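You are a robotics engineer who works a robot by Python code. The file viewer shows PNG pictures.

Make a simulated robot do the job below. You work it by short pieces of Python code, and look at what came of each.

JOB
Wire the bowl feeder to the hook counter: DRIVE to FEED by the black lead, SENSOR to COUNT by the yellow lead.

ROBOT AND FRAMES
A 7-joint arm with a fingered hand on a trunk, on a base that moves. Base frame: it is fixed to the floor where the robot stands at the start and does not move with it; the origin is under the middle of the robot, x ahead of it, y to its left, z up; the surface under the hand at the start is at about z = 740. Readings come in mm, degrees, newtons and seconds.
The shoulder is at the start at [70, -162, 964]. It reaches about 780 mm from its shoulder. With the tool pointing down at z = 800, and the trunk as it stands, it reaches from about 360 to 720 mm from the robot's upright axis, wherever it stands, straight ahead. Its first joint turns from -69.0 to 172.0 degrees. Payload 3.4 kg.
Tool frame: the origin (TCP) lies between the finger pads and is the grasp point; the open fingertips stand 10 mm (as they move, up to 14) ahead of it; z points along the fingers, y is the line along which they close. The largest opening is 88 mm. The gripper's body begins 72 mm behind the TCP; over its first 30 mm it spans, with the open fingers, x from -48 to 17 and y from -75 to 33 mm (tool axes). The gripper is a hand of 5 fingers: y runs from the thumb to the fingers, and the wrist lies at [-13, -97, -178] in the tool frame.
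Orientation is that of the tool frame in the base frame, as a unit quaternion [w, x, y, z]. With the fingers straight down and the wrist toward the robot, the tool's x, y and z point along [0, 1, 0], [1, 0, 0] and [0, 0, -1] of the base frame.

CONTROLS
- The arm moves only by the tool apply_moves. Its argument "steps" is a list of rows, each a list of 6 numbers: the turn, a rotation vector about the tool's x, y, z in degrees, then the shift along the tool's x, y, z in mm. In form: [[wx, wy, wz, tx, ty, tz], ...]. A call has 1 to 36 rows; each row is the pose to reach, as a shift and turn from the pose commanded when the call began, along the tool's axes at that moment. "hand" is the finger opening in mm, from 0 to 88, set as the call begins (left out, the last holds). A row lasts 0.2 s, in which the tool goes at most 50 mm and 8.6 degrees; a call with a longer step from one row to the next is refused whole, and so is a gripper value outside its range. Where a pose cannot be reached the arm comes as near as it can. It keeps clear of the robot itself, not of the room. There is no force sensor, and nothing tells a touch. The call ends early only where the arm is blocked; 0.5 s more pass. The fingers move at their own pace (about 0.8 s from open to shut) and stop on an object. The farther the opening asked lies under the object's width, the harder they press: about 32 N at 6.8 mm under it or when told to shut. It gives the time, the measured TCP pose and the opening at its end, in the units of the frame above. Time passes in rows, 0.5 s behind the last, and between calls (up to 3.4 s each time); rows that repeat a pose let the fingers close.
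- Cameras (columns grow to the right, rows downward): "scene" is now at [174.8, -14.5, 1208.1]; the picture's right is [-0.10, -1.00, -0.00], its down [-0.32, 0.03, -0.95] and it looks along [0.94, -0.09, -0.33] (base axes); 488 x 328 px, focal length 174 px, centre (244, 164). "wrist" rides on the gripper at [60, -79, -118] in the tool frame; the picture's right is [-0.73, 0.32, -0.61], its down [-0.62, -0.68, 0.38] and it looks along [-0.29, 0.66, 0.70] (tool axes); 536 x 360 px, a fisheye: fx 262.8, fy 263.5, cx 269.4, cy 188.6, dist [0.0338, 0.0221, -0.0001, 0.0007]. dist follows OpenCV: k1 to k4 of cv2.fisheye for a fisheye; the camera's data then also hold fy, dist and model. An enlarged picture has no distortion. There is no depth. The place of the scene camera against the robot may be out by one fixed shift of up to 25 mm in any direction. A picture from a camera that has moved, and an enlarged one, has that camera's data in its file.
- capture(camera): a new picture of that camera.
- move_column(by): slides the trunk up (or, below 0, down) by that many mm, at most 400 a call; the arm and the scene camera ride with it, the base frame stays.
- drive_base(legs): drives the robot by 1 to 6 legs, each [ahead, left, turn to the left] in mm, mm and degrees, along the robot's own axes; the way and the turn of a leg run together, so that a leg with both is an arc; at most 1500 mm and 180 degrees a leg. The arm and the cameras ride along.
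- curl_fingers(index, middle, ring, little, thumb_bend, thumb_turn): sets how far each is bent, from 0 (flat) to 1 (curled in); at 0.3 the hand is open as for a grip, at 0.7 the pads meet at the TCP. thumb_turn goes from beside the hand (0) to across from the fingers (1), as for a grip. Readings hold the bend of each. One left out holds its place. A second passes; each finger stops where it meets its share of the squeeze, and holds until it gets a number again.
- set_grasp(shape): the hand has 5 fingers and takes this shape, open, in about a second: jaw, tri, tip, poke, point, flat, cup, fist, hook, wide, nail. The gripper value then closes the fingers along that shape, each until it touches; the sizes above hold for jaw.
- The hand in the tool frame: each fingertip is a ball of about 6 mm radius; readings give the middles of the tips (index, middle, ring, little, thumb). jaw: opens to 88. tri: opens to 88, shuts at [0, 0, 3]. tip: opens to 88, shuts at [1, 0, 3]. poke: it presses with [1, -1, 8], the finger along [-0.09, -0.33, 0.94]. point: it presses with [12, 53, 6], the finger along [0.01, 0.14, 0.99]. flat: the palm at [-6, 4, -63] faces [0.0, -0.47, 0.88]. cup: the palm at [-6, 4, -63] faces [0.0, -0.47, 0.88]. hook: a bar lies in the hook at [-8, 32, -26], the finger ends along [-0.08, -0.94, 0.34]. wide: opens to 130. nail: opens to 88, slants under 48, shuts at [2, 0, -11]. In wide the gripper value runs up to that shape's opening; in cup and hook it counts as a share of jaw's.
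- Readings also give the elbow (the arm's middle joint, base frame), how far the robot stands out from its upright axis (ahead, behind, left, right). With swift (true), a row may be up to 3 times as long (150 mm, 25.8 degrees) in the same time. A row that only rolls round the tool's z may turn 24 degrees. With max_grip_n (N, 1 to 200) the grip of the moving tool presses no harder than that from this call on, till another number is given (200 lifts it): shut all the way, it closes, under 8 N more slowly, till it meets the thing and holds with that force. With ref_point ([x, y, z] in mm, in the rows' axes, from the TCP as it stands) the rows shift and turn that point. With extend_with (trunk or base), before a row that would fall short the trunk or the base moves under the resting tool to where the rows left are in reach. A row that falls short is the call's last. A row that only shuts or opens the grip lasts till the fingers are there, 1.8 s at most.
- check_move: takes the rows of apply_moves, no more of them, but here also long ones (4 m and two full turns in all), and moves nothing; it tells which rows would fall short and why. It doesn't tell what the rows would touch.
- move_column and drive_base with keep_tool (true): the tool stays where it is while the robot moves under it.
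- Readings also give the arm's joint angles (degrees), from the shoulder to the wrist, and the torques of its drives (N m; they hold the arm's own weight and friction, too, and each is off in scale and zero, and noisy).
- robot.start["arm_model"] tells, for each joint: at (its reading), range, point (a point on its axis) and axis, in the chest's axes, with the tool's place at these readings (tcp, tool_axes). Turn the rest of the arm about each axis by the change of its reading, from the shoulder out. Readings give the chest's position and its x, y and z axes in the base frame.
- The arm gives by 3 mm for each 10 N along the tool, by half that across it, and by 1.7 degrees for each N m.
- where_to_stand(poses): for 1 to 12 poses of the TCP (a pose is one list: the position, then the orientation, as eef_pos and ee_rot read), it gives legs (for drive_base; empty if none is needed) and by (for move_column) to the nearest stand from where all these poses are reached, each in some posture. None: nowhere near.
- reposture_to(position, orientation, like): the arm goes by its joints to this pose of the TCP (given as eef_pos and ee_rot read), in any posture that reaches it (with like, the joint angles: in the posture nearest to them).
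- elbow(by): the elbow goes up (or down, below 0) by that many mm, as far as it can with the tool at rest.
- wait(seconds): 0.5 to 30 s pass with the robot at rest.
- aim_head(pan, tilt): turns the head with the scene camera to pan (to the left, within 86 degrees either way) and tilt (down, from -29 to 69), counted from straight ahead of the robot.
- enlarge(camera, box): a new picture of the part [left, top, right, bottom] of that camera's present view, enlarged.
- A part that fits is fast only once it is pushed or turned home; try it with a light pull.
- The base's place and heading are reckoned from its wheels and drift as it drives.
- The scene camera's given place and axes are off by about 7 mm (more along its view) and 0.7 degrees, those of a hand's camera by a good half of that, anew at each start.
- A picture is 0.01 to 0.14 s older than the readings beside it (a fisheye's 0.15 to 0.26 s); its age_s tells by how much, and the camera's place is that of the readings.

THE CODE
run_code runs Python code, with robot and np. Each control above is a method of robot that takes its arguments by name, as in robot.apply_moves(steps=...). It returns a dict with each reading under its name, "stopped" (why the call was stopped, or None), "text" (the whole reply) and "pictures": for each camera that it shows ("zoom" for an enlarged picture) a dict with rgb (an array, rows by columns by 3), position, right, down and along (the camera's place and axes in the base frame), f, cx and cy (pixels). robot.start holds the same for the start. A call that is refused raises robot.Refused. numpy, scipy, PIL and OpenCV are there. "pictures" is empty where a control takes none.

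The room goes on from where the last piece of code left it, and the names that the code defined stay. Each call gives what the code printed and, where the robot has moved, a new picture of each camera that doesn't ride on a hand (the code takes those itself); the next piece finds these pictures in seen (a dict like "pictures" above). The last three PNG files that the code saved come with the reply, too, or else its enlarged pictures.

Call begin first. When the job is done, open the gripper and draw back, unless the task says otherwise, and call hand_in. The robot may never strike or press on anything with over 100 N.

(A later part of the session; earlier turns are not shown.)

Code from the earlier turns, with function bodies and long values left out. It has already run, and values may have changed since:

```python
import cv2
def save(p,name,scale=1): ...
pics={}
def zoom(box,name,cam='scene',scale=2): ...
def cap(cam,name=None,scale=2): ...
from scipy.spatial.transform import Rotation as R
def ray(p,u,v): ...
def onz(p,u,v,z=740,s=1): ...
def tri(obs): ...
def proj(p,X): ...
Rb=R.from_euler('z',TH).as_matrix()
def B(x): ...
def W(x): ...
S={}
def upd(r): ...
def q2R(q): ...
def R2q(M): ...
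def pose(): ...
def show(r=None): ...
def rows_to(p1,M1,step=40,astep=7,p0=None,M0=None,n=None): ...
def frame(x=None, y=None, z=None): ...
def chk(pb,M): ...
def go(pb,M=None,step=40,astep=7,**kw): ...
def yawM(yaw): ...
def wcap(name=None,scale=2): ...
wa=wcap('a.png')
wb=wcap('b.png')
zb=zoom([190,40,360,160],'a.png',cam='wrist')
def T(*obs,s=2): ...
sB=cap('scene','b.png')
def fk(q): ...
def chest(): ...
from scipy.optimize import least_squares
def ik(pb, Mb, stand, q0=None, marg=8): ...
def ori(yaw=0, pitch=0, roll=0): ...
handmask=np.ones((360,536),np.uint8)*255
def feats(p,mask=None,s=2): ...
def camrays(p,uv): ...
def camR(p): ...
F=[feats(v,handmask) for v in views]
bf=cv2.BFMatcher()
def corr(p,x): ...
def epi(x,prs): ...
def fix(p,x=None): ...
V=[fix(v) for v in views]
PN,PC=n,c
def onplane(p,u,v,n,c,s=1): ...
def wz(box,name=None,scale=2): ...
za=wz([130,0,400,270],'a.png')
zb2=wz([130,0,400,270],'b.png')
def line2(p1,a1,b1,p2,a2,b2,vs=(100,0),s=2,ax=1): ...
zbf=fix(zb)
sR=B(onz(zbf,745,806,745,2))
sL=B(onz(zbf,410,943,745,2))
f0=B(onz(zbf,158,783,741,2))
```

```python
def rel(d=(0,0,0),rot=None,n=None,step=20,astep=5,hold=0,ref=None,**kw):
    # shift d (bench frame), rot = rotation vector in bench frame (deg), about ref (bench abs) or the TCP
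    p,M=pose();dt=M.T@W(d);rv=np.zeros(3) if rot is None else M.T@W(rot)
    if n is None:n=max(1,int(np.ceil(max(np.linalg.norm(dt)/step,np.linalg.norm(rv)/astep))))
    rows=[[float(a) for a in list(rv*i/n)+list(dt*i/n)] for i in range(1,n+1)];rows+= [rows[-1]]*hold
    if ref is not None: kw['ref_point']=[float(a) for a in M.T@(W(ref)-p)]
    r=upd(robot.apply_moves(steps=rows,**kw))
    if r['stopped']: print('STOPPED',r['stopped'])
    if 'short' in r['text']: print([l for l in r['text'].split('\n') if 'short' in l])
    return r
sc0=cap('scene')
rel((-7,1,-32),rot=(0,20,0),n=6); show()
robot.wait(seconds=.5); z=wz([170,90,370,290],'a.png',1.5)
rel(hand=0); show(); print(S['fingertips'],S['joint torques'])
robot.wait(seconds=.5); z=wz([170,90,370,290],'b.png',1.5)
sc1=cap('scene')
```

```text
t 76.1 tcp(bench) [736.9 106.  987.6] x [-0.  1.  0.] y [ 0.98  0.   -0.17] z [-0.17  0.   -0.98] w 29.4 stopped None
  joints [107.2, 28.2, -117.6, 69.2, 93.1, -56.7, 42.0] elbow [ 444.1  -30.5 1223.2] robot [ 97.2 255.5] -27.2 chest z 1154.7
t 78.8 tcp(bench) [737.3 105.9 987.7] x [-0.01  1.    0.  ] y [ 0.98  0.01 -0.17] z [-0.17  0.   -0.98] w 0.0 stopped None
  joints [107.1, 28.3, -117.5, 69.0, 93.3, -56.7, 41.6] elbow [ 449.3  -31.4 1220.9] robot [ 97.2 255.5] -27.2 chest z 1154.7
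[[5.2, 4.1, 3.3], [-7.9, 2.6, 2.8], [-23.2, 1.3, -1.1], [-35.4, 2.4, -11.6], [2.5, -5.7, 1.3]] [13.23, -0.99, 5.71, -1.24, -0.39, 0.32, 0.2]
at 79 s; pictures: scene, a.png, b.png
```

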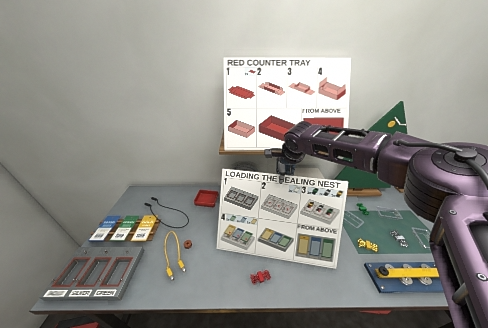

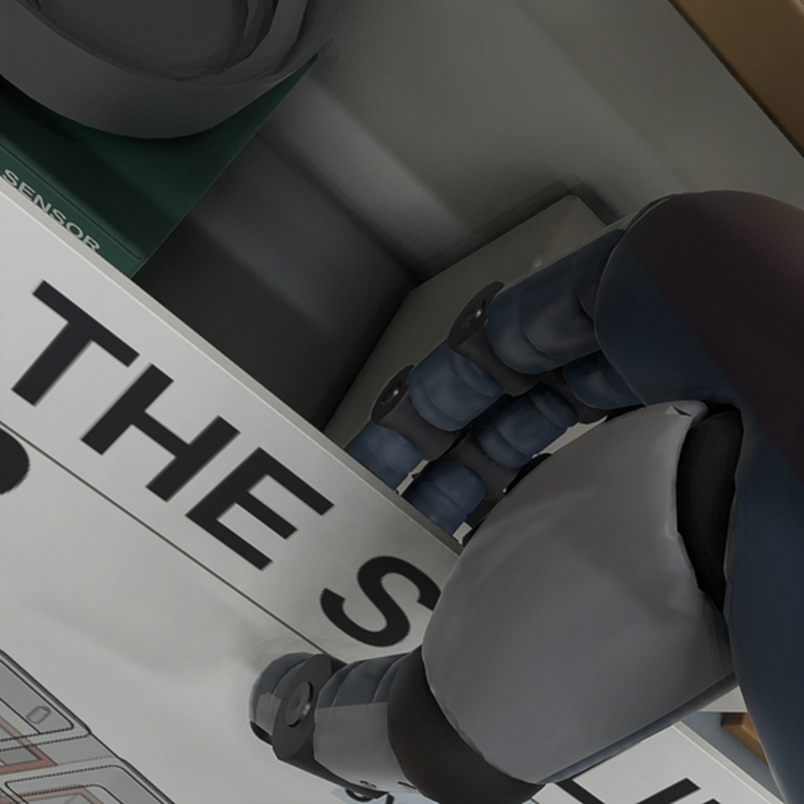

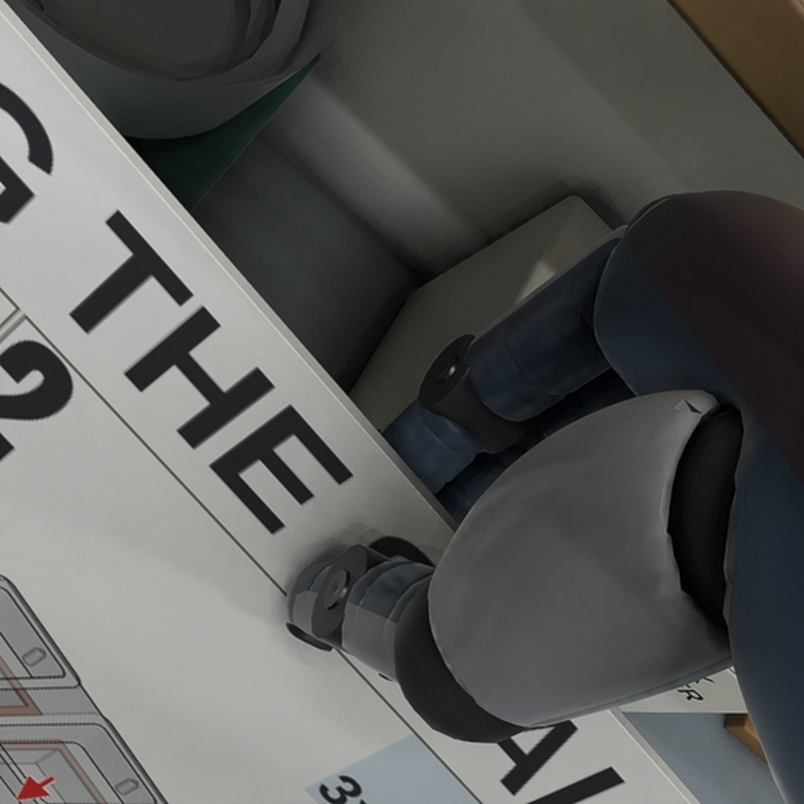

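```python
rel((-8,0,16),n=3); robot.wait(seconds=.5)
z=zoom([190,140,370,300],'a.png',scale=1.5)
rel((-22,0,26),n=4); show(); print(S['fingertips'],S['joint torques']); robot.wait(seconds=.5)
z=zoom([190,140,370,300],'b.png',scale=1.5)
w=wcap('c.png')
```

```text
t 82.3 tcp(bench) [ 708.   106.4 1030.1] x [-0.  1. -0.] y [ 0.99  0.   -0.17] z [-0.17 -0.   -0.99] w 0.0 stopped None
  joints [114.5, 32.2, -118.2, 79.3, 93.3, -60.4, 46.6] elbow [ 423.6  -48.5 1255.7] robot [ 97.2 255.5] -27.2 chest z 1155.0
[[5.2, 4.1, 3.3], [-8.6, 0.4, 2.9], [-22.6, -1.4, -1.0], [-36.1, 0.5, -11.0], [1.6, -6.2, 2.1]] [11.79, -2.47, 6.53, -2.28, -0.21, 0.25, 0.06]
at 83 s; pictures: scene, a.png, b.png, c.png
```

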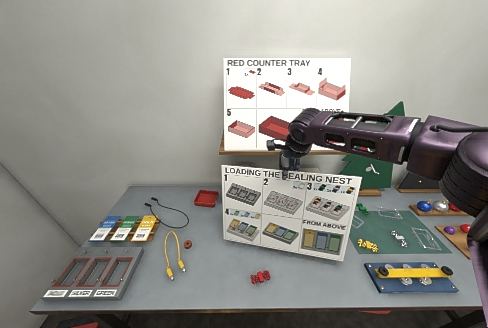

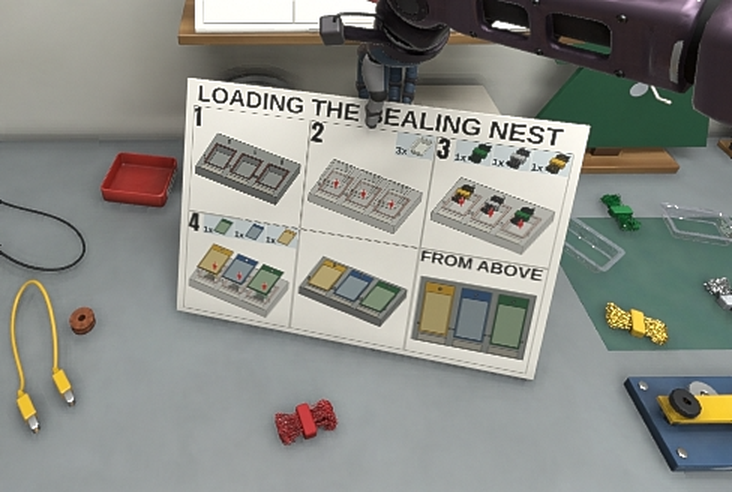

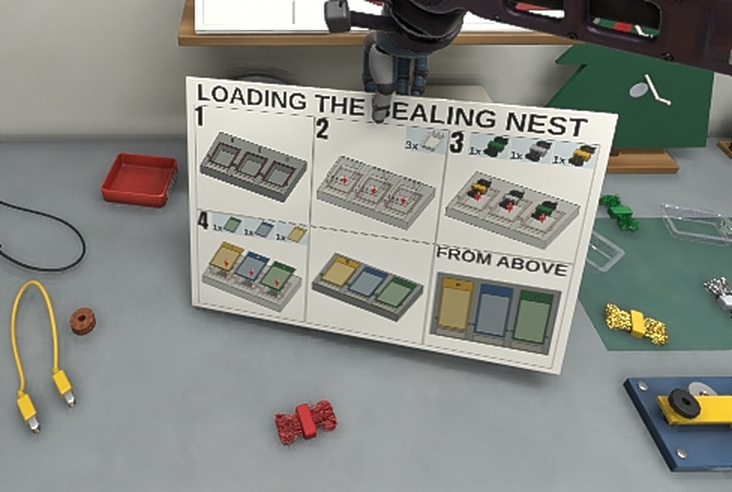

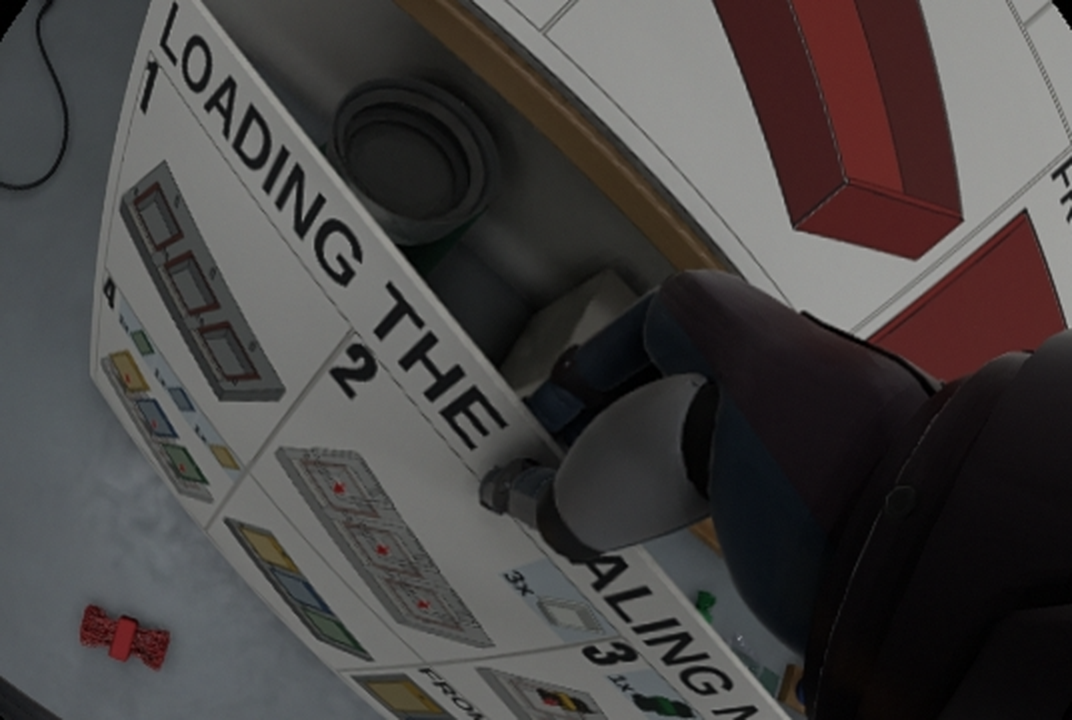

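```python
# poster model: frame at bottom-centre of printed face; ex = to the right(-v), ey = up the plate, ez = out of the face
ez=PN/np.linalg.norm(PN); ex=np.cross([0,0,1.],ez);ex/=np.linalg.norm(ex); ey=np.cross(ez,ex)
PO=np.array([593.3,98.3,747.5]);PO-=ez*((PO-PC)@ez);PR0=np.c_[ex,ey,ez]
refP=[];refD=[]
for v,(kp,de) in zip(V,F):
    d=camrays(v,kp)@camR(v).T@Rb;o=B(v['position'])
    X=o+d*(((PC-o)@ez)/(d@ez))[:,None];L=(X-PO)@PR0
    ok=(abs(L[:,0])<205)&(L[:,1]>3)&(L[:,1]<293)
    refP.append(L[ok]);refD.append(de[ok])
def poster_pose(p,mask=None,s=2):
    kp,de=feats(p,mask,s);O=[];I=[]
    for P_,D_ in zip(refP,refD):
        for a,b in bf.knnMatch(de,D_,k=2):
            if a.distance<.75*b.distance:O.append(P_[a.trainIdx]);I.append(kp[a.queryIdx])
    O=np.array(O);O[:,2]=0;d=camrays(p,I);xy=d[:,:2]/d[:,2:]
    ok,rv,tv,inl=cv2.solvePnPRansac(O,xy,np.eye(3),None,reprojectionError=.008,iterationsCount=2000,flags=cv2.SOLVEPNP_SQPNP)
    inl=inl[:,0];rv,tv=cv2.solvePnPRefineLM(O[inl],xy[inl],np.eye(3),None,rv,tv)
    Rc=Rb.T@camR(p);Rp=Rc@cv2.Rodrigues(rv)[0];tp=B(p['position'])+Rc@tv[:,0]
    return tp,Rp,len(inl)
footL=[(np.array(x)-PO)@PR0 for x in([778.3,314.7,741],[785.6,-105.9,741],[591,308,741],[597,-111,741])]
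def poster_rep(p,mask=handmask,s=2):
    tp,Rp,n=poster_pose(p,mask,s)
    print('inl',n,'origin',tp,'rot from standing (deg, bench)',R.from_matrix(Rp@PR0.T).as_rotvec(degrees=True))
    print(' foot corners BL,BR,FL,FR',[tp+Rp@x for x in footL],'top',tp+Rp@[-210,297,0],tp+Rp@[210,297,0])
    return tp,Rp
poster_rep(V[1]); poster_rep(fix(w));
```

```text
inl 263 origin [547.1 116.  796.9] rot from standing (deg, bench) [-16.8  31.9 -27.8]
 foot corners BL,BR,FL,FR [array([758. , 203.8, 626.8]), array([ 612.9, -156.6,  788.1]), array([616.7, 294.1, 710.6]), array([471.3, -64.2, 871.8])] top [877.  256.1 859.2] [ 731.8 -103.5 1020.5]
Traceback (most recent call last):
  File "code24", line 26, in <module>
    poster_rep(V[1]); poster_rep(fix(w));
                      ~~~~~~~~~~^^^^^^^^
  File "code24", line 22, in poster_rep
    tp,Rp,n=poster_pose(p,mask,s)
            ~~~~~~~~~~~^^^^^^^^^^
  File "code24", line 16, in poster_pose
    ok,rv,tv,inl=cv2.solvePnPRansac(O,xy,np.eye(3),None,reprojectionError=.008,iterationsCount=2000,flags=cv2.SOLVEPNP_SQPNP)
                 ~~~~~~~~~~~~~~~~~~^^^^^^^^^^^^^^^^^^^^^^^^^^^^^^^^^^^^^^^^^^^^^^^^^^^^^^^^^^^^^^^^^^^^^^^^^^^^^^^^^^^^^^^^^^
cv2.error: OpenCV(4.12.0) /io/opencv/modules/calib3d/src/sqpnp.cpp:238: error: (-215:Assertion failed) point_coordinate_variance >= POINT_VARIANCE_THRESHOLD in function 'computeOmega'
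at 83 s; pictures: none, as the robot has not moved
```

```python
def poster_pose(p,mask=None,s=2,init=None):
    kp,de=feats(p,mask,s);O=[];I=[]
    for P_,D_ in zip(refP,refD):
        for a,b in bf.knnMatch(de,D_,k=2):
            if a.distance<.75*b.distance:O.append(P_[a.trainIdx]);I.append(kp[a.queryIdx])
    O=np.array(O);O[:,2]=0;d=camrays(p,I);xy=d[:,:2]/d[:,2:]
    H,m=cv2.findHomography(O[:,:2].copy(),xy,cv2.RANSAC,.015,maxIters=20000);inl=m[:,0]>0
    H=H/np.linalg.norm(H[:,0]);H*=np.sign((H@np.r_[O[inl].mean(0)[:2],1])[2])
    Mx=np.c_[H[:,0],H[:,1],np.cross(H[:,0],H[:,1])];U,_,Vt=np.linalg.svd(Mx);Mx=U@Vt
    def f(x):
        X=O[inl]@R.from_rotvec(x[:3]).as_matrix().T+x[3:];X/=np.linalg.norm(X,axis=1)[:,None];return ((X-d[inl])*263).ravel()
    x=least_squares(f,np.r_[R.from_matrix(Mx).as_rotvec(),H[:,2]],loss='soft_l1',f_scale=.5,x_scale=[.01]*3+[1]*3).x
    Rc=Rb.T@camR(p)
    return B(p['position'])+Rc@x[3:],Rc@R.from_rotvec(x[:3]).as_matrix(),int(inl.sum())
poster_rep(V[1]);poster_rep(V[3]); poster_rep(fix(w));
poster_rep(z,None,1);poster_rep(sc0,None,3);
```

```text
inl 3164 origin [593.3  98.3 747.7] rot from standing (deg, bench) [-0.1 -0.1 -0. ]
 foot corners BL,BR,FL,FR [array([778.4, 314.7, 741.2]), array([ 785.6, -105.9,  741.6]), array([591.1, 308. , 740.9]), array([ 597. , -111. ,  741.4])] top [ 738.7  311.  1004.5] [ 745.5 -109.  1004.9]
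inl 3353 origin [593.3  98.3 747.3] rot from standing (deg, bench) [0. 0. 0.]
 foot corners BL,BR,FL,FR [array([778.3, 314.7, 740.9]), array([ 785.7, -105.9,  740.6]), array([591., 308., 741.]), array([ 597.1, -111. ,  740.7])] top [ 739.1  310.5 1004.2] [ 746.  -109.4 1004. ]
inl 109 origin [619.4 107.6 766.2] rot from standing (deg, bench) [ -5.  -12.5 -14.5]
 foot corners BL,BR,FL,FR [array([851.4, 271.3, 788.7]), array([ 749.7, -136.1,  815.1]), array([672.7, 309.6, 747. ]), array([570.2, -95.9, 773. ])] top [ 759.8  306.8 1036.2] [ 657.9  -99.8 1062.5]
inl 675 origin [599.1 128.2 758.4] rot from standing (deg, bench) [ -4.6 -12.  -14.2]
 foot corners BL,BR,FL,FR [array([830.1, 293.3, 780.5]), array([ 731.5, -114.9,  804.2]), array([650.8, 330.7, 740.5]), array([551.5, -75.7, 763.9])] top [ 740.2  326.  1029. ] [ 641.4  -81.5 1052.7]
inl 870 origin [573.5 121.6 739.9] rot from standing (deg, bench) [0.6 0.2 0.3]
 foot corners BL,BR,FL,FR [array([757.3, 339.1, 735.1]), array([767. , -81.4, 730.5]), array([570.1, 331.4, 735.6]), array([578.5, -87.6, 731.1])] top [718.9 332.1 998.5] [728.1 -87.8 994. ]
at 83 s; pictures: none, as the robot has not moved
```

```python
rel((-40,0,35),n=6)
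rel((-70,0,50),n=8); show(); print(S['fingertips'])
w=wcap('a.png'); poster_rep(fix(w));
```

```text
t 87.2 tcp(bench) [ 596.4  106.9 1116. ] x [-0.  1.  0.] y [ 0.98  0.   -0.18] z [-0.18  0.   -0.98] w 0.0 stopped None
  joints [131.4, 43.7, -115.4, 105.3, 96.4, -72.7, 58.1] elbow [ 359.6 -100.7 1305.2] robot [ 97.2 255.5] -27.2 chest z 1154.5
[[4.9, 4.2, 2.6], [-9.0, 1.1, 2.2], [-21.5, 1.1, -0.7], [-36.1, 0.5, -11.0], [0.9, -6.0, 2.3]]
inl 90 origin [ 776.3  113.6 1079.4] rot from standing (deg, bench) [ 0.6 -1.9  2.4]
 foot corners BL,BR,FL,FR [array([ 952.3,  337.5, 1081.3]), array([ 977.1,  -82.4, 1077.4]), array([ 765.6,  323.1, 1074.8]), array([ 789. ,  -95.3, 1070.9])] top [ 904.4  328.9 1343.1] [ 928.7  -90.3 1339.2]
at 88 s; pictures: scene, a.png
```

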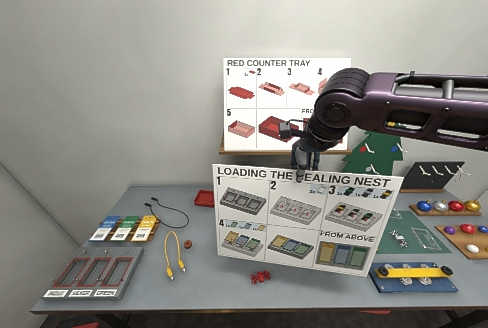

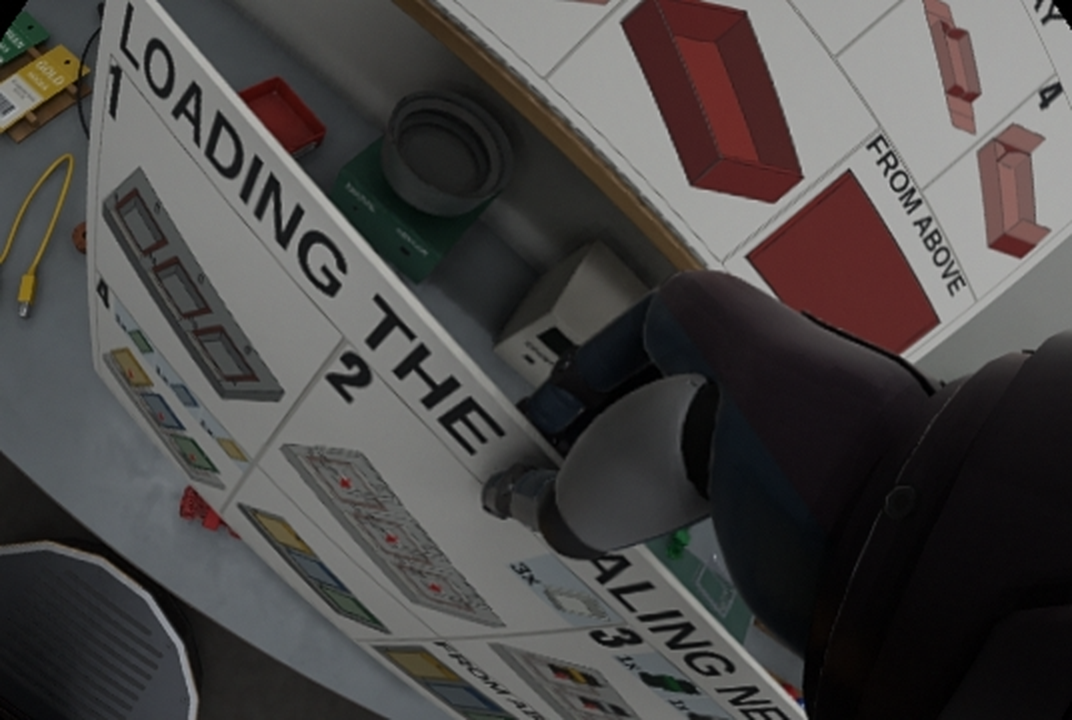

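```python
z=zoom([190,140,430,300],'c.png',scale=1.5); poster_rep(z,None,1)
rel((0,0,40),n=4)
r=upd(robot.drive_base(legs=[[-250,0,0]])); show()
r=upd(robot.aim_head(pan=-85,tilt=30)); sB2=cap('scene','a.png')
r=upd(robot.aim_head(pan=85,tilt=30)); sA2=cap('scene','b.png')
print(S['fingertips'])
```

```text
inl 822 origin [509.  125.9 837.5] rot from standing (deg, bench) [ -2.5 -16.3 -10. ]
 foot corners BL,BR,FL,FR [array([724. , 307.9, 879.6]), array([ 656.3, -107.2,  889.3]), array([545.8, 332.2, 826.8]), array([477.2, -81.1, 836.1])] top [ 613.7  328.2 1121.1] [ 545.7  -86.2 1130.7]
t 90.9 tcp(bench) [ 348.4  106.4 1155.6] x [-0.  1.  0.] y [ 0.98  0.   -0.18] z [-0.18  0.   -0.98] w 0.0 stopped None
  joints [138.8, 40.6, -119.9, 100.5, 104.0, -72.4, 53.2] elbow [  97.4  -87.5 1333.7] robot [-148.7  253.9] -27.3 chest z 1155.3
[[5.5, 3.4, 2.4], [-9.2, 1.5, 1.8], [-22.7, 1.2, 0.8], [-36.1, 0.5, -11.0], [-0.2, -8.0, 2.3]]
at 96 s; pictures: scene, c.png, a.png, b.png
```

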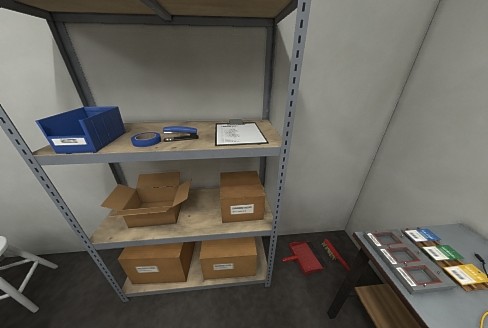

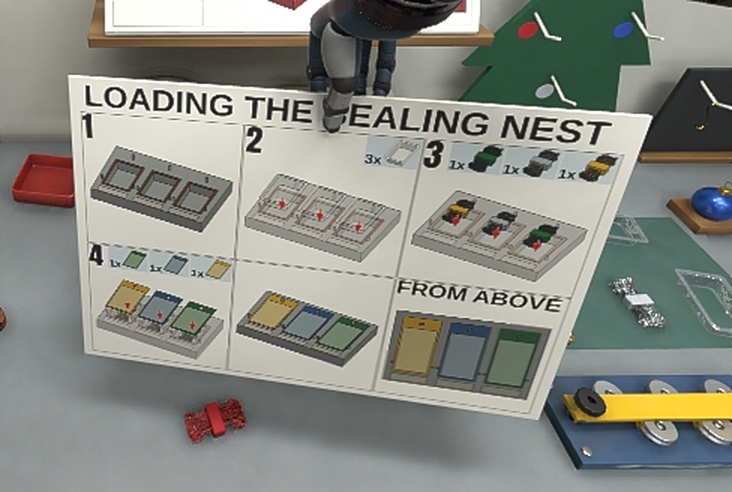

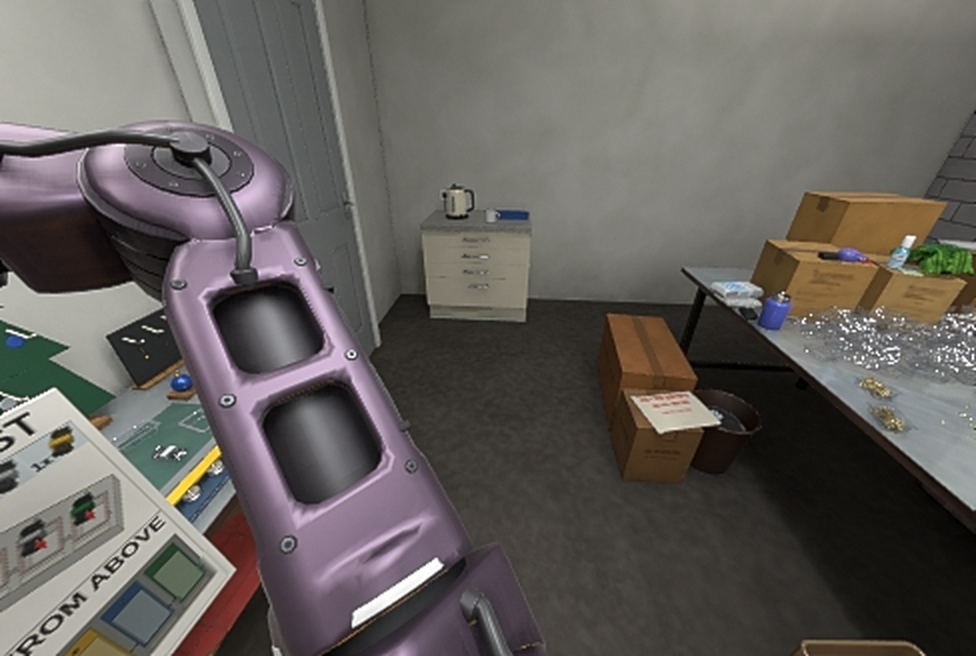

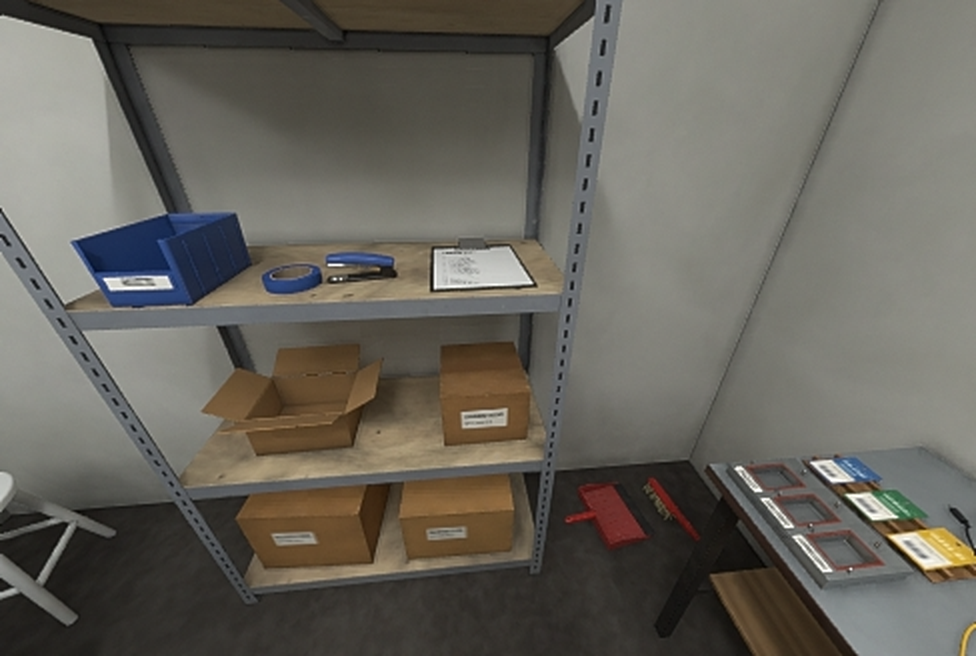

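```python
for n,a,b in [('top far L',(612,283),(606,314)),('top far R',(662,284),(663,317)),('top near R',(693,325),(697,379)),('top near L',(630,325),(622,378)),('small box bot L',(632,414),(622,479)),('small bot R',(682,413),(685,481)),('table corner',(678,238),(682,269)),('tray far L',(772,480),(803,642))]:
    print(n,T((sB,*a),(sB2,*b)))
print('floor',B(onz(sB2,622,479,0,2)),B(onz(sB2,685,481,0,2)),B(onz(sB2,600,366,0,2)),B(onz(sB2,612,432,0,2)),B(onz(sB2,715,470,0,2)))
for h in (350,400,450):
    print(h,[B(onz(sB2,u,v,h,2)) for u,v in[(606,314),(663,317),(697,379),(622,378)]])
print('cab',B(onz(sB2,430,320,0,2)),B(onz(sB2,525,322,0,2)))
print('tray stool',B(onz(sB,745,570,0,2)),B(onz(sB,795,650,0,2)))
print('stool',B(onz(sA2,110,535,0,2)),B(onz(sA2,70,622,0,2)),'rack',B(onz(sA2,250,602,0,2)),B(onz(sA2,536,572,0,2)))
print('bench R',B(onz(pics['b'],517,395,740,2)))
```

```text
top far L (array([ -687. , -1941. ,   311.8]), [0.6, 0.6])
top far R (array([-1016.4, -1872.8,   342.1]), [0.6, 0.6])
top near R (array([ -910.8, -1165.8,   403.7]), [0.0, 0.0])
top near L (array([ -581.4, -1149.6,   399.6]), [0.8, 0.8])
small box bot L (array([-637.7, -986.6,  -76.5]), [4.2, 4.2])
small bot R (array([-909.3, -983.5,  -50.4]), [3.9, 3.9])
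table corner (array([ -974.5, -1728.8,   710.9]), [2.5, 2.5])
tray far L (array([-775.7, -253.7,  359.8]), [1.5, 1.5])
floor [-605.1 -929.2    0. ] [-884.1 -943.2    0. ] [ -669.6 -1791.8     0. ] [ -621.7 -1210.2     0. ] [-1045.7 -1015.2     0. ]
350 [array([ -665. , -1866.9,   350. ]), array([-1009.9, -1857.2,   350. ]), array([ -956.1, -1237.5,   350. ]), array([ -607.2, -1214.5,   350. ])]
400 [array([ -637. , -1769.4,   400. ]), array([ -965.1, -1760.2,   400. ]), array([ -913.9, -1170.7,   400. ]), array([ -582. , -1148.8,   400. ])]
450 [array([ -608.9, -1671.9,   450. ]), array([ -920.2, -1663.2,   450. ]), array([ -871.6, -1103.9,   450. ]), array([ -556.7, -1083.1,   450. ])]
cab [  598.5 -2315.1     0. ] [ -177.2 -2349.5     0. ]
tray stool [-774.  -167.1    0. ] [-799.1   42.     0. ]
stool [-1491.7  1272.4     0. ] [-1385.6   986.      0. ] rack [-835.9  991.3    0. ] [137.2 995.    0. ]
bench R [ 461.6 -780.3  740. ]
at 96 s; pictures: none, as the robot has not moved
```

```python
r=upd(robot.aim_head(pan=-10,tilt=35))
r=upd(robot.drive_base(legs=[[0,0,-90]])); show(); print(S['fingertips'])
s_=cap('scene','a.png')
r=upd(robot.drive_base(legs=[[1000,0,0]])); show(); print(S['fingertips'])
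s_=cap('scene','b.png')
```

```text
t 102.2 tcp(bench) [-319.3 -237.6 1156.1] x [ 1.   -0.04  0.  ] y [-0.04 -0.98 -0.17] z [ 0.01  0.17 -0.98] w 0.0 stopped None
  joints [138.8, 40.6, -119.9, 100.5, 104.1, -72.4, 53.2] elbow [-504.6   20.7 1335.6] robot [-151.3  253.4] -119.0 chest z 1155.3
[[5.5, 3.4, 2.4], [-9.2, 1.5, 1.8], [-22.7, 1.2, 0.8], [-36.1, 0.5, -11.0], [0.0, -5.9, 1.9]]
t 107.9 tcp(bench) [ -342.8 -1248.7  1156.1] x [ 1.   -0.02  0.  ] y [-0.02 -0.98 -0.17] z [ 0.01  0.17 -0.98] w 0.0 stopped None
  joints [138.8, 40.6, -119.9, 100.5, 104.1, -72.4, 53.2] elbow [-530.5 -990.2 1333.8] robot [-182.7 -756.5] -118.4 chest z 1156.3
[[5.5, 3.4, 2.4], [-9.2, 1.5, 1.8], [-23.2, 0.3, 0.0], [-36.1, 0.5, -11.0], [0.0, -5.9, 1.9]]
at 108 s; pictures: scene, a.png, b.png
```

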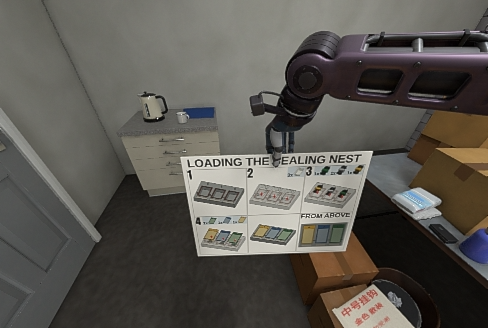

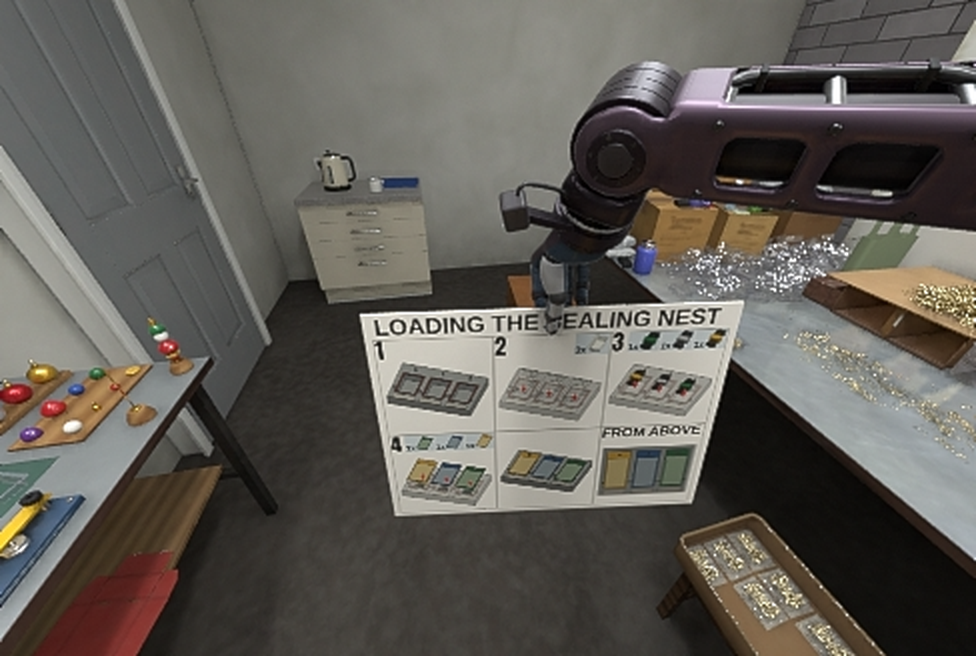

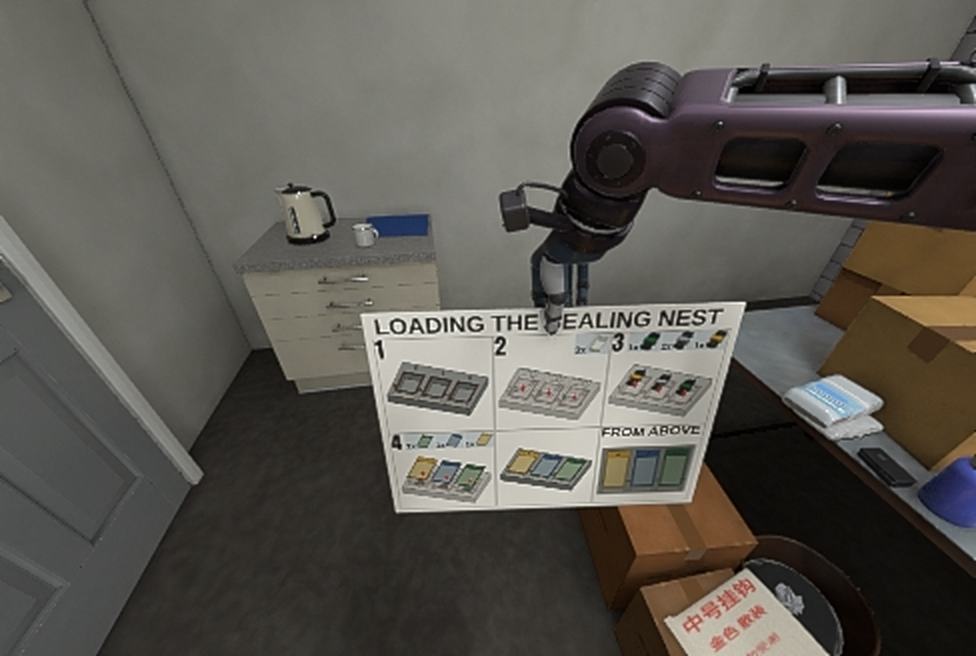

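```python
sD=s_
r=upd(robot.drive_base(legs=[[880,40,0]])); show(); print(S['fingertips'])
r=upd(robot.aim_head(pan=-80,tilt=60)); sE=cap('scene','a.png')
r=upd(robot.drive_base(legs=[[0,0,-88]])); show(); print(S['fingertips'])
r=upd(robot.aim_head(pan=-10,tilt=62))
sF=cap('scene','b.png')
```

```text
t 112.8 tcp(bench) [ -330.7 -2129.3  1156.3] x [ 1.   -0.03  0.  ] y [-0.03 -0.98 -0.18] z [ 0.01  0.18 -0.98] w 0.0 stopped None
  joints [138.9, 40.7, -119.9, 100.6, 104.1, -72.5, 53.3] elbow [ -516.5 -1872.5  1336.9] robot [ -166.3 -1641.2] -118.8 chest z 1154.6
[[5.5, 3.4, 2.4], [-9.2, 1.5, 1.8], [-23.2, 0.3, 0.0], [-36.1, 0.5, -11.0], [0.0, -5.9, 1.9]]
t 118.9 tcp(bench) [ -659.3 -1475.7  1155.9] x [-0.02 -1.    0.  ] y [-0.98  0.02 -0.17] z [ 0.17 -0.01 -0.98] w 0.0 stopped None
  joints [138.8, 40.6, -119.9, 100.5, 104.1, -72.4, 53.2] elbow [ -402.3 -1285.3  1335.6] robot [ -164.4 -1639.5] 151.4 chest z 1155.0
[[5.5, 3.4, 2.4], [-9.2, 1.5, 1.8], [-23.2, 0.3, 0.0], [-36.1, 0.5, -11.0], [0.0, -5.9, 1.9]]
at 121 s; pictures: scene, a.png, b.png
```

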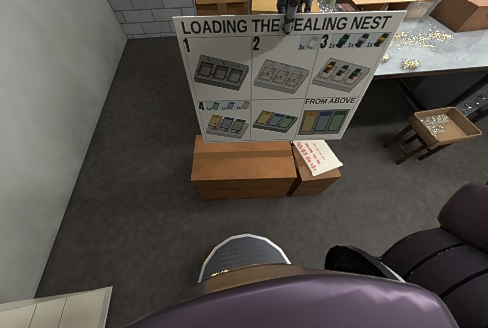

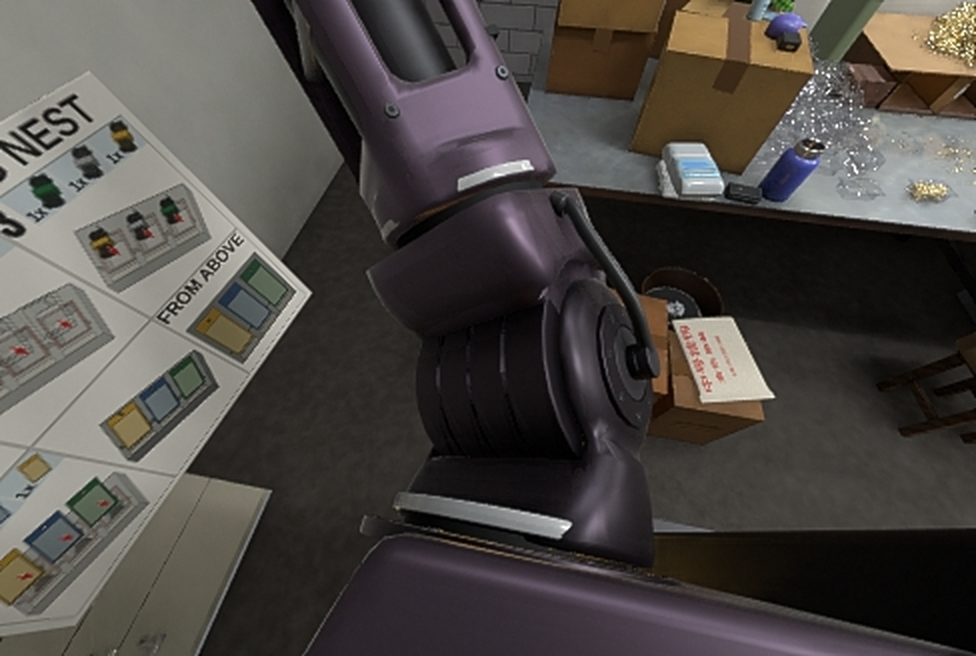

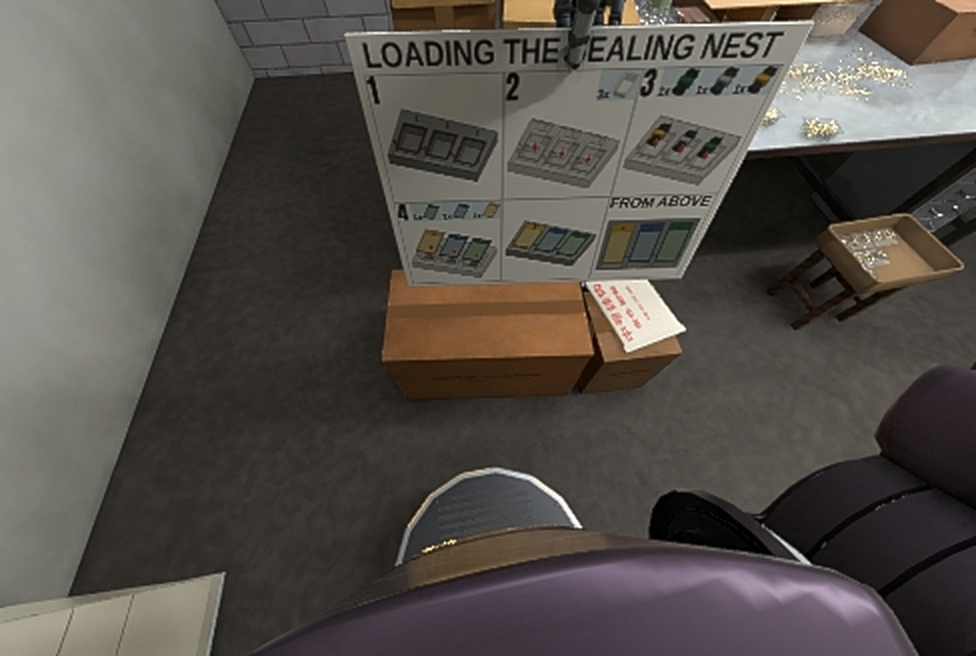

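```python
def sfix(p,off=(20,-23,8)):
    q=dict(p);cM=np.array(S['chest axes']).T;q['position']=np.array(p['position'])+cM@np.array(off,float);return q
sFf=sfix(sF)
fl=B(onz(sFf,408,399,0,2));fr=B(onz(sFf,575,393,0,2));print(fl,fr)
nn=np.cross(fr-fl,[0,0,1.]);nn/=np.linalg.norm(nn)
tl=onplane(sFf,383,359,nn,fl,2);tr=onplane(sFf,594,354,nn,fl,2);print(tl,tr, B(onz(sFf,392,270,tl[2],2)))
r=upd(robot.move_column(by=-300)); show()
sG=sfix(cap('scene','a.png'))
w=wcap('b.png')
```

```text
[ -759.3 -1822.4     0. ] [ -649.5 -1177.9     0. ]
[ -757.6 -1812.5   400.2] [ -654.3 -1205.9   383.9] [-1072.  -1762.6   400.2]
t 124.9 tcp(bench) [ -657.9 -1478.2   856.7] x [-0.02 -1.    0.  ] y [-0.98  0.02 -0.17] z [ 0.17 -0.01 -0.98] w 0.0 stopped None
  joints [138.6, 40.7, -120.0, 100.8, 103.8, -72.2, 53.5] elbow [ -405.3 -1285.9  1037.6] robot [ -164.4 -1639.5] 151.4 chest z 857.6
at 125 s; pictures: scene, a.png, b.png
```

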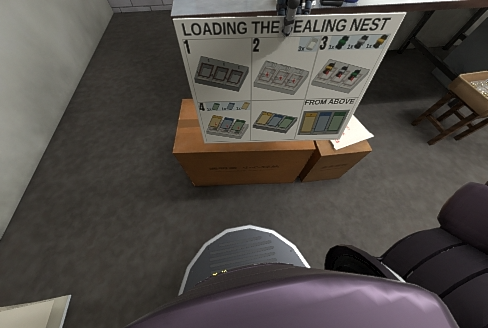

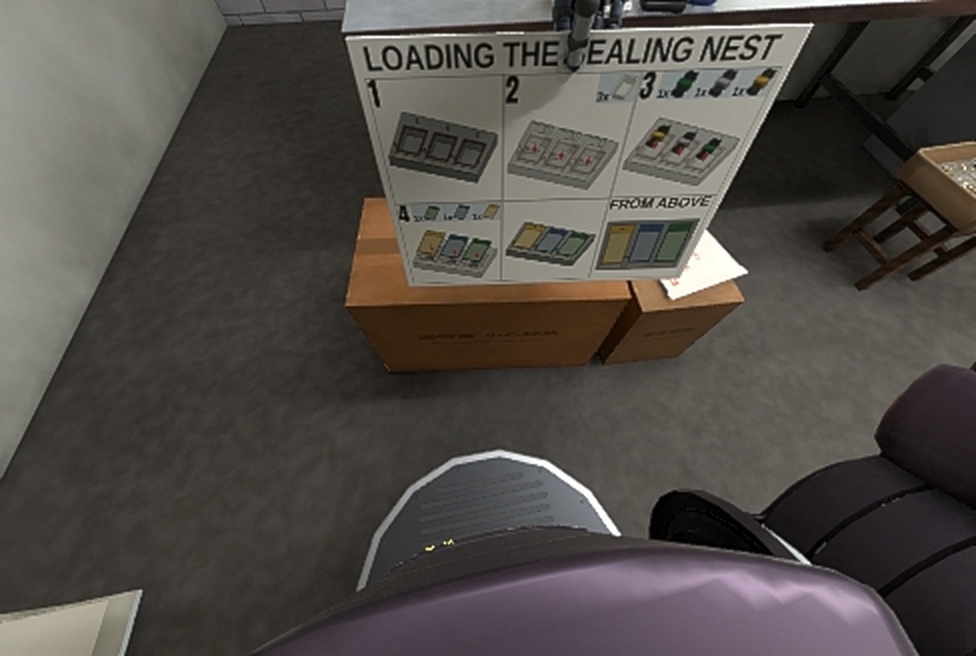

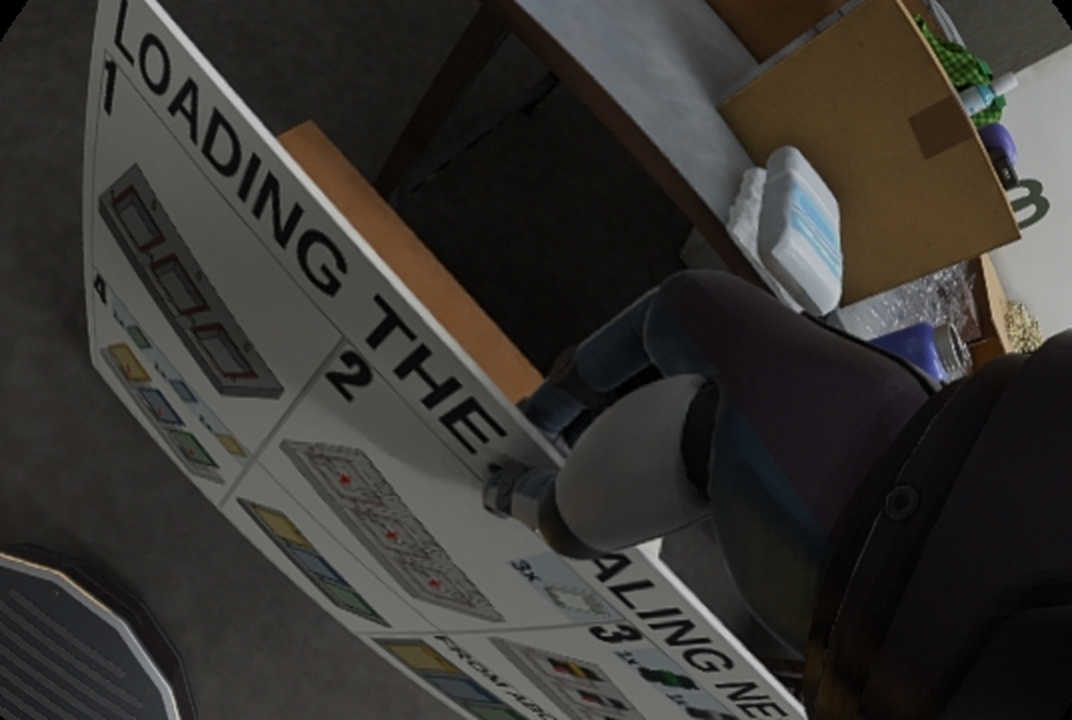

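```python
wf=fix(w)
print('FL',T((sFf,383,359),(sG,346,305)),'FR',T((sFf,594,354),(sG,630,299)))
print('BL',T((sFf,392,270),(sG,364,198),(wf,311,120)))
print('botL',T((sFf,408,399),(sG,389,371)))
tc=B(onz(sG,343,32,720,2));print('table corner',tc,B(onz(sG,800,12,720,2)),B(onz(wf,520,0,720,2)),B(onz(wf,730,240,720,2)))
print('table edge',line2(sG,(343,32),(900,8),sFf,(748,152),(976,139),vs=(-1700,-1400)))
z=sfix(zoom([165,0,415,160],'a.png',scale=1)); poster_rep(z,None,1);
```

```text
FL (array([ -760.8, -1814.2,   393.5]), [0.1, 0.1]) FR (array([ -654.3, -1207. ,   385.4]), [0.7, 0.7])
BL (array([-1030.5, -1756.9,   444.3]), [5.1, 8.8, 8.8])
botL (array([ -754.7, -1819.1,    14.8]), [0.8, 0.8])
table corner [-1130.1 -1697.4   720. ] [-1027.9  -831.2   720. ] [-1103.2 -1640.2   720. ] [-1062.5 -1316.6   720. ]
table edge [array([-1126.5, -1700. ,   721.5]), array([-1088.8, -1400. ,   722.2])]
inl 690 origin [ -603.1 -1446.9   588.3] rot from standing (deg, bench) [ 25.4  -2.4 167.1]
 foot corners BL,BR,FL,FR [array([ -819.9, -1625. ,   637.3]), array([ -746.1, -1210.8,   639.1]), array([ -643.1, -1652.7,   581.6]), array([ -568.4, -1240.4,   583. ])] top [ -705.3 -1643.    877.1] [ -631.3 -1229.6   878.7]
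at 125 s; pictures: a.png
```

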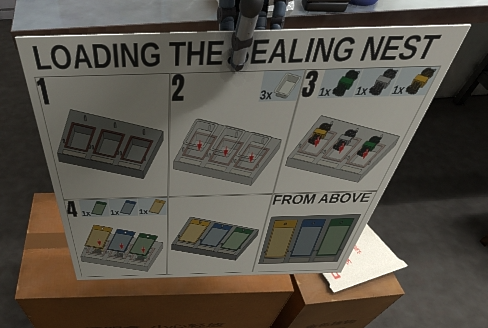

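```python
r=upd(robot.drive_base(legs=[[158,55,0]])); show()
r=upd(robot.move_column(by=-150)); show()
z=sfix(zoom([120,0,440,230],'a.png',scale=2)); tp,Rp=poster_rep(z,None,1)
sH=sfix(cap('scene','b.png'))
```

```text
t 127.2 tcp(bench) [ -824.2 -1527.4   856.1] x [-0.02 -1.    0.  ] y [-0.98  0.02 -0.18] z [ 0.18 -0.   -0.98] w 0.0 stopped None
  joints [138.6, 40.7, -120.0, 100.8, 103.8, -72.2, 53.5] elbow [ -565.7 -1339.1  1034.8] robot [ -334.6 -1687.6] 151.6 chest z 857.8
t 129.7 tcp(bench) [ -824.  -1528.    707.6] x [-0.02 -1.    0.  ] y [-0.98  0.02 -0.17] z [ 0.17 -0.01 -0.98] w 0.0 stopped None
  joints [138.7, 40.7, -120.0, 100.8, 103.8, -72.2, 53.5] elbow [ -570.3 -1338.9   887. ] robot [ -334.8 -1687.5] 151.6 chest z 708.4
inl 607 origin [ -767.2 -1498.4   440.1] rot from standing (deg, bench) [ 24.7  -2.8 166.8]
 foot corners BL,BR,FL,FR [array([ -985.8, -1674.9,   486.8]), array([ -908.8, -1261.4,   490.4]), array([ -808.8, -1703.9,   432.5]), array([ -730.9, -1292.2,   435.7])] top [ -873.4 -1694.6   727.4] [ -796.1 -1281.8   730.9]
at 130 s; pictures: scene, a.png, b.png
```

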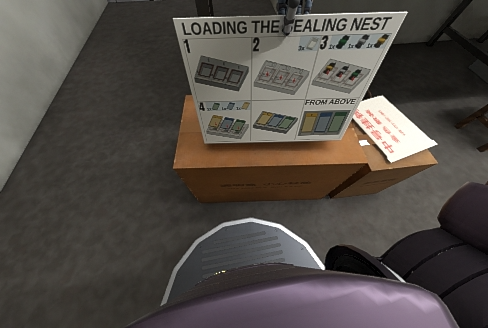

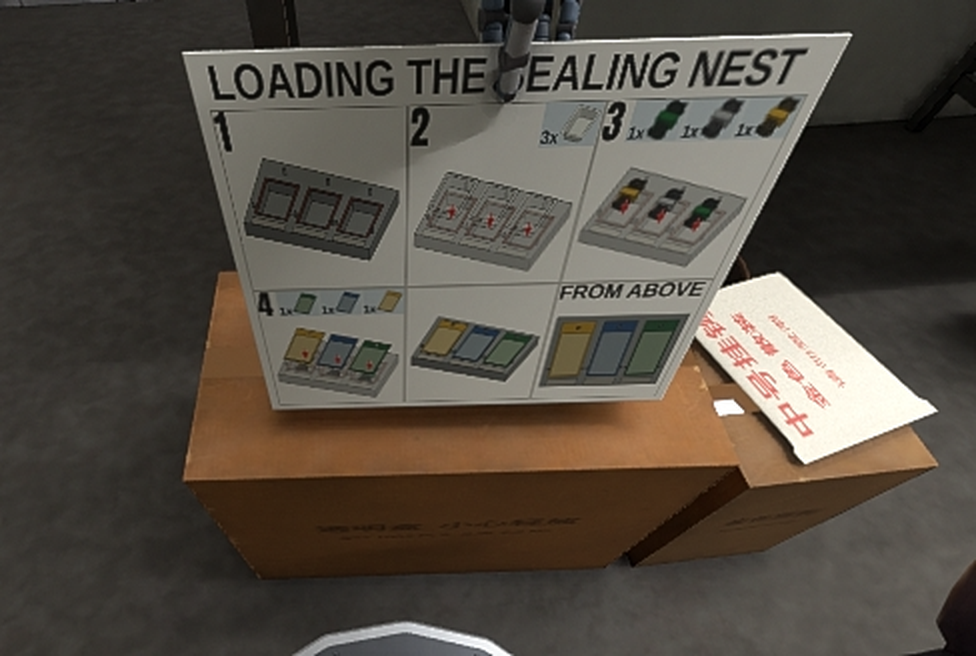

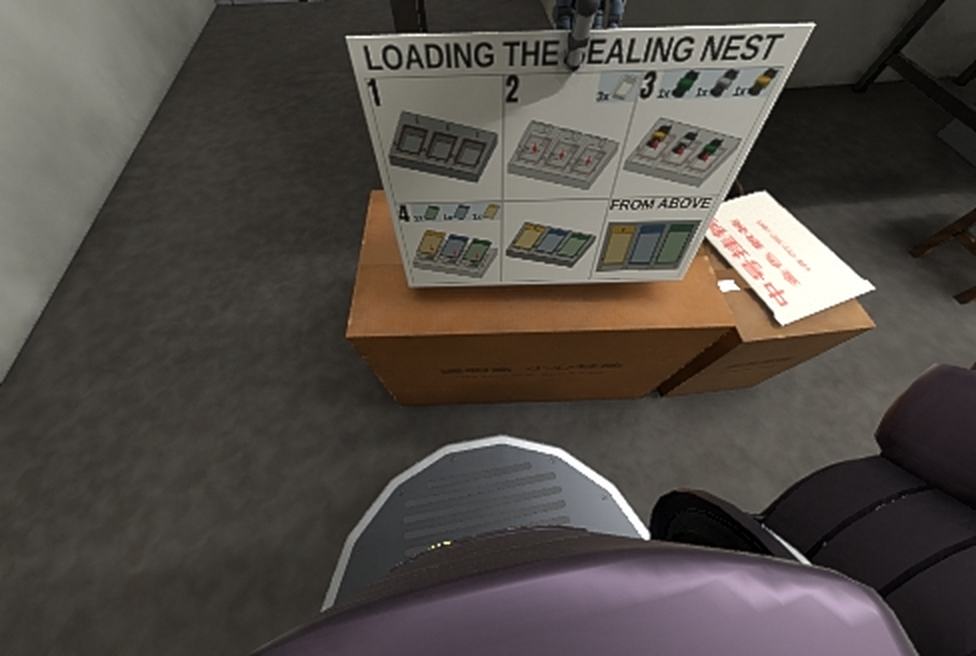

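```python
print('FL',T((sFf,383,359),(sG,346,305),(sH,346,337)),'FR',T((sFf,594,354),(sG,630,299),(sH,736,327)),'BL',T((sFf,392,270),(sG,364,198),(sH,371,191)))
def pp(name=None,box=[120,0,440,230]):
    robot.wait(seconds=.5)
    p=sfix(robot.enlarge(camera='scene',box=box)['pictures']['zoom'])
    if name: save(p,name,2)
    tp,Rp,n=poster_pose(p,None,1)
    fc=[tp+Rp@x for x in footL]
    print('tcp',B(pose()[0]),'front',(fc[2]+fc[3])/2,'back',(fc[0]+fc[1])/2,'z corners',np.array([f[2] for f in fc]))
    return tp,Rp,fc
rel((0,0,-30),n=4); pp()
for i in range(3):
    rel((0,0,-6),n=2); tp,Rp,fc=pp('a.png')
```

```text
FL (array([ -760.2, -1814.1,   394.9]), [0.3, 0.5, 0.7]) FR (array([ -653.4, -1208.7,   390. ]), [1.3, 1.4, 2.2]) BL (array([-1068.5, -1760.3,   404.5]), [1.4, 0.7, 1.9])
tcp [ -823.3 -1528.9   675.6] front [ -768.6 -1500.7   404. ] back [ -946.1 -1469.2   457.7] z corners [457.3 458.  403.8 404.1]
tcp [ -825.2 -1527.7   670.6] front [ -769.8 -1500.3   397.2] back [ -947.1 -1468.6   451.4] z corners [450.9 451.8 396.9 397.4]
tcp [ -824.7 -1528.5   667. ] front [ -768.5 -1504.5   394.7] back [ -945.9 -1472.1   447.9] z corners [450.  445.7 397.  392.4]
tcp [ -825.9 -1528.5   665.7] front [ -768.5 -1504.3   394.6] back [ -946.1 -1472.    447.3] z corners [449.4 445.1 396.9 392.3]
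at 135 s; pictures: scene, a.png
```

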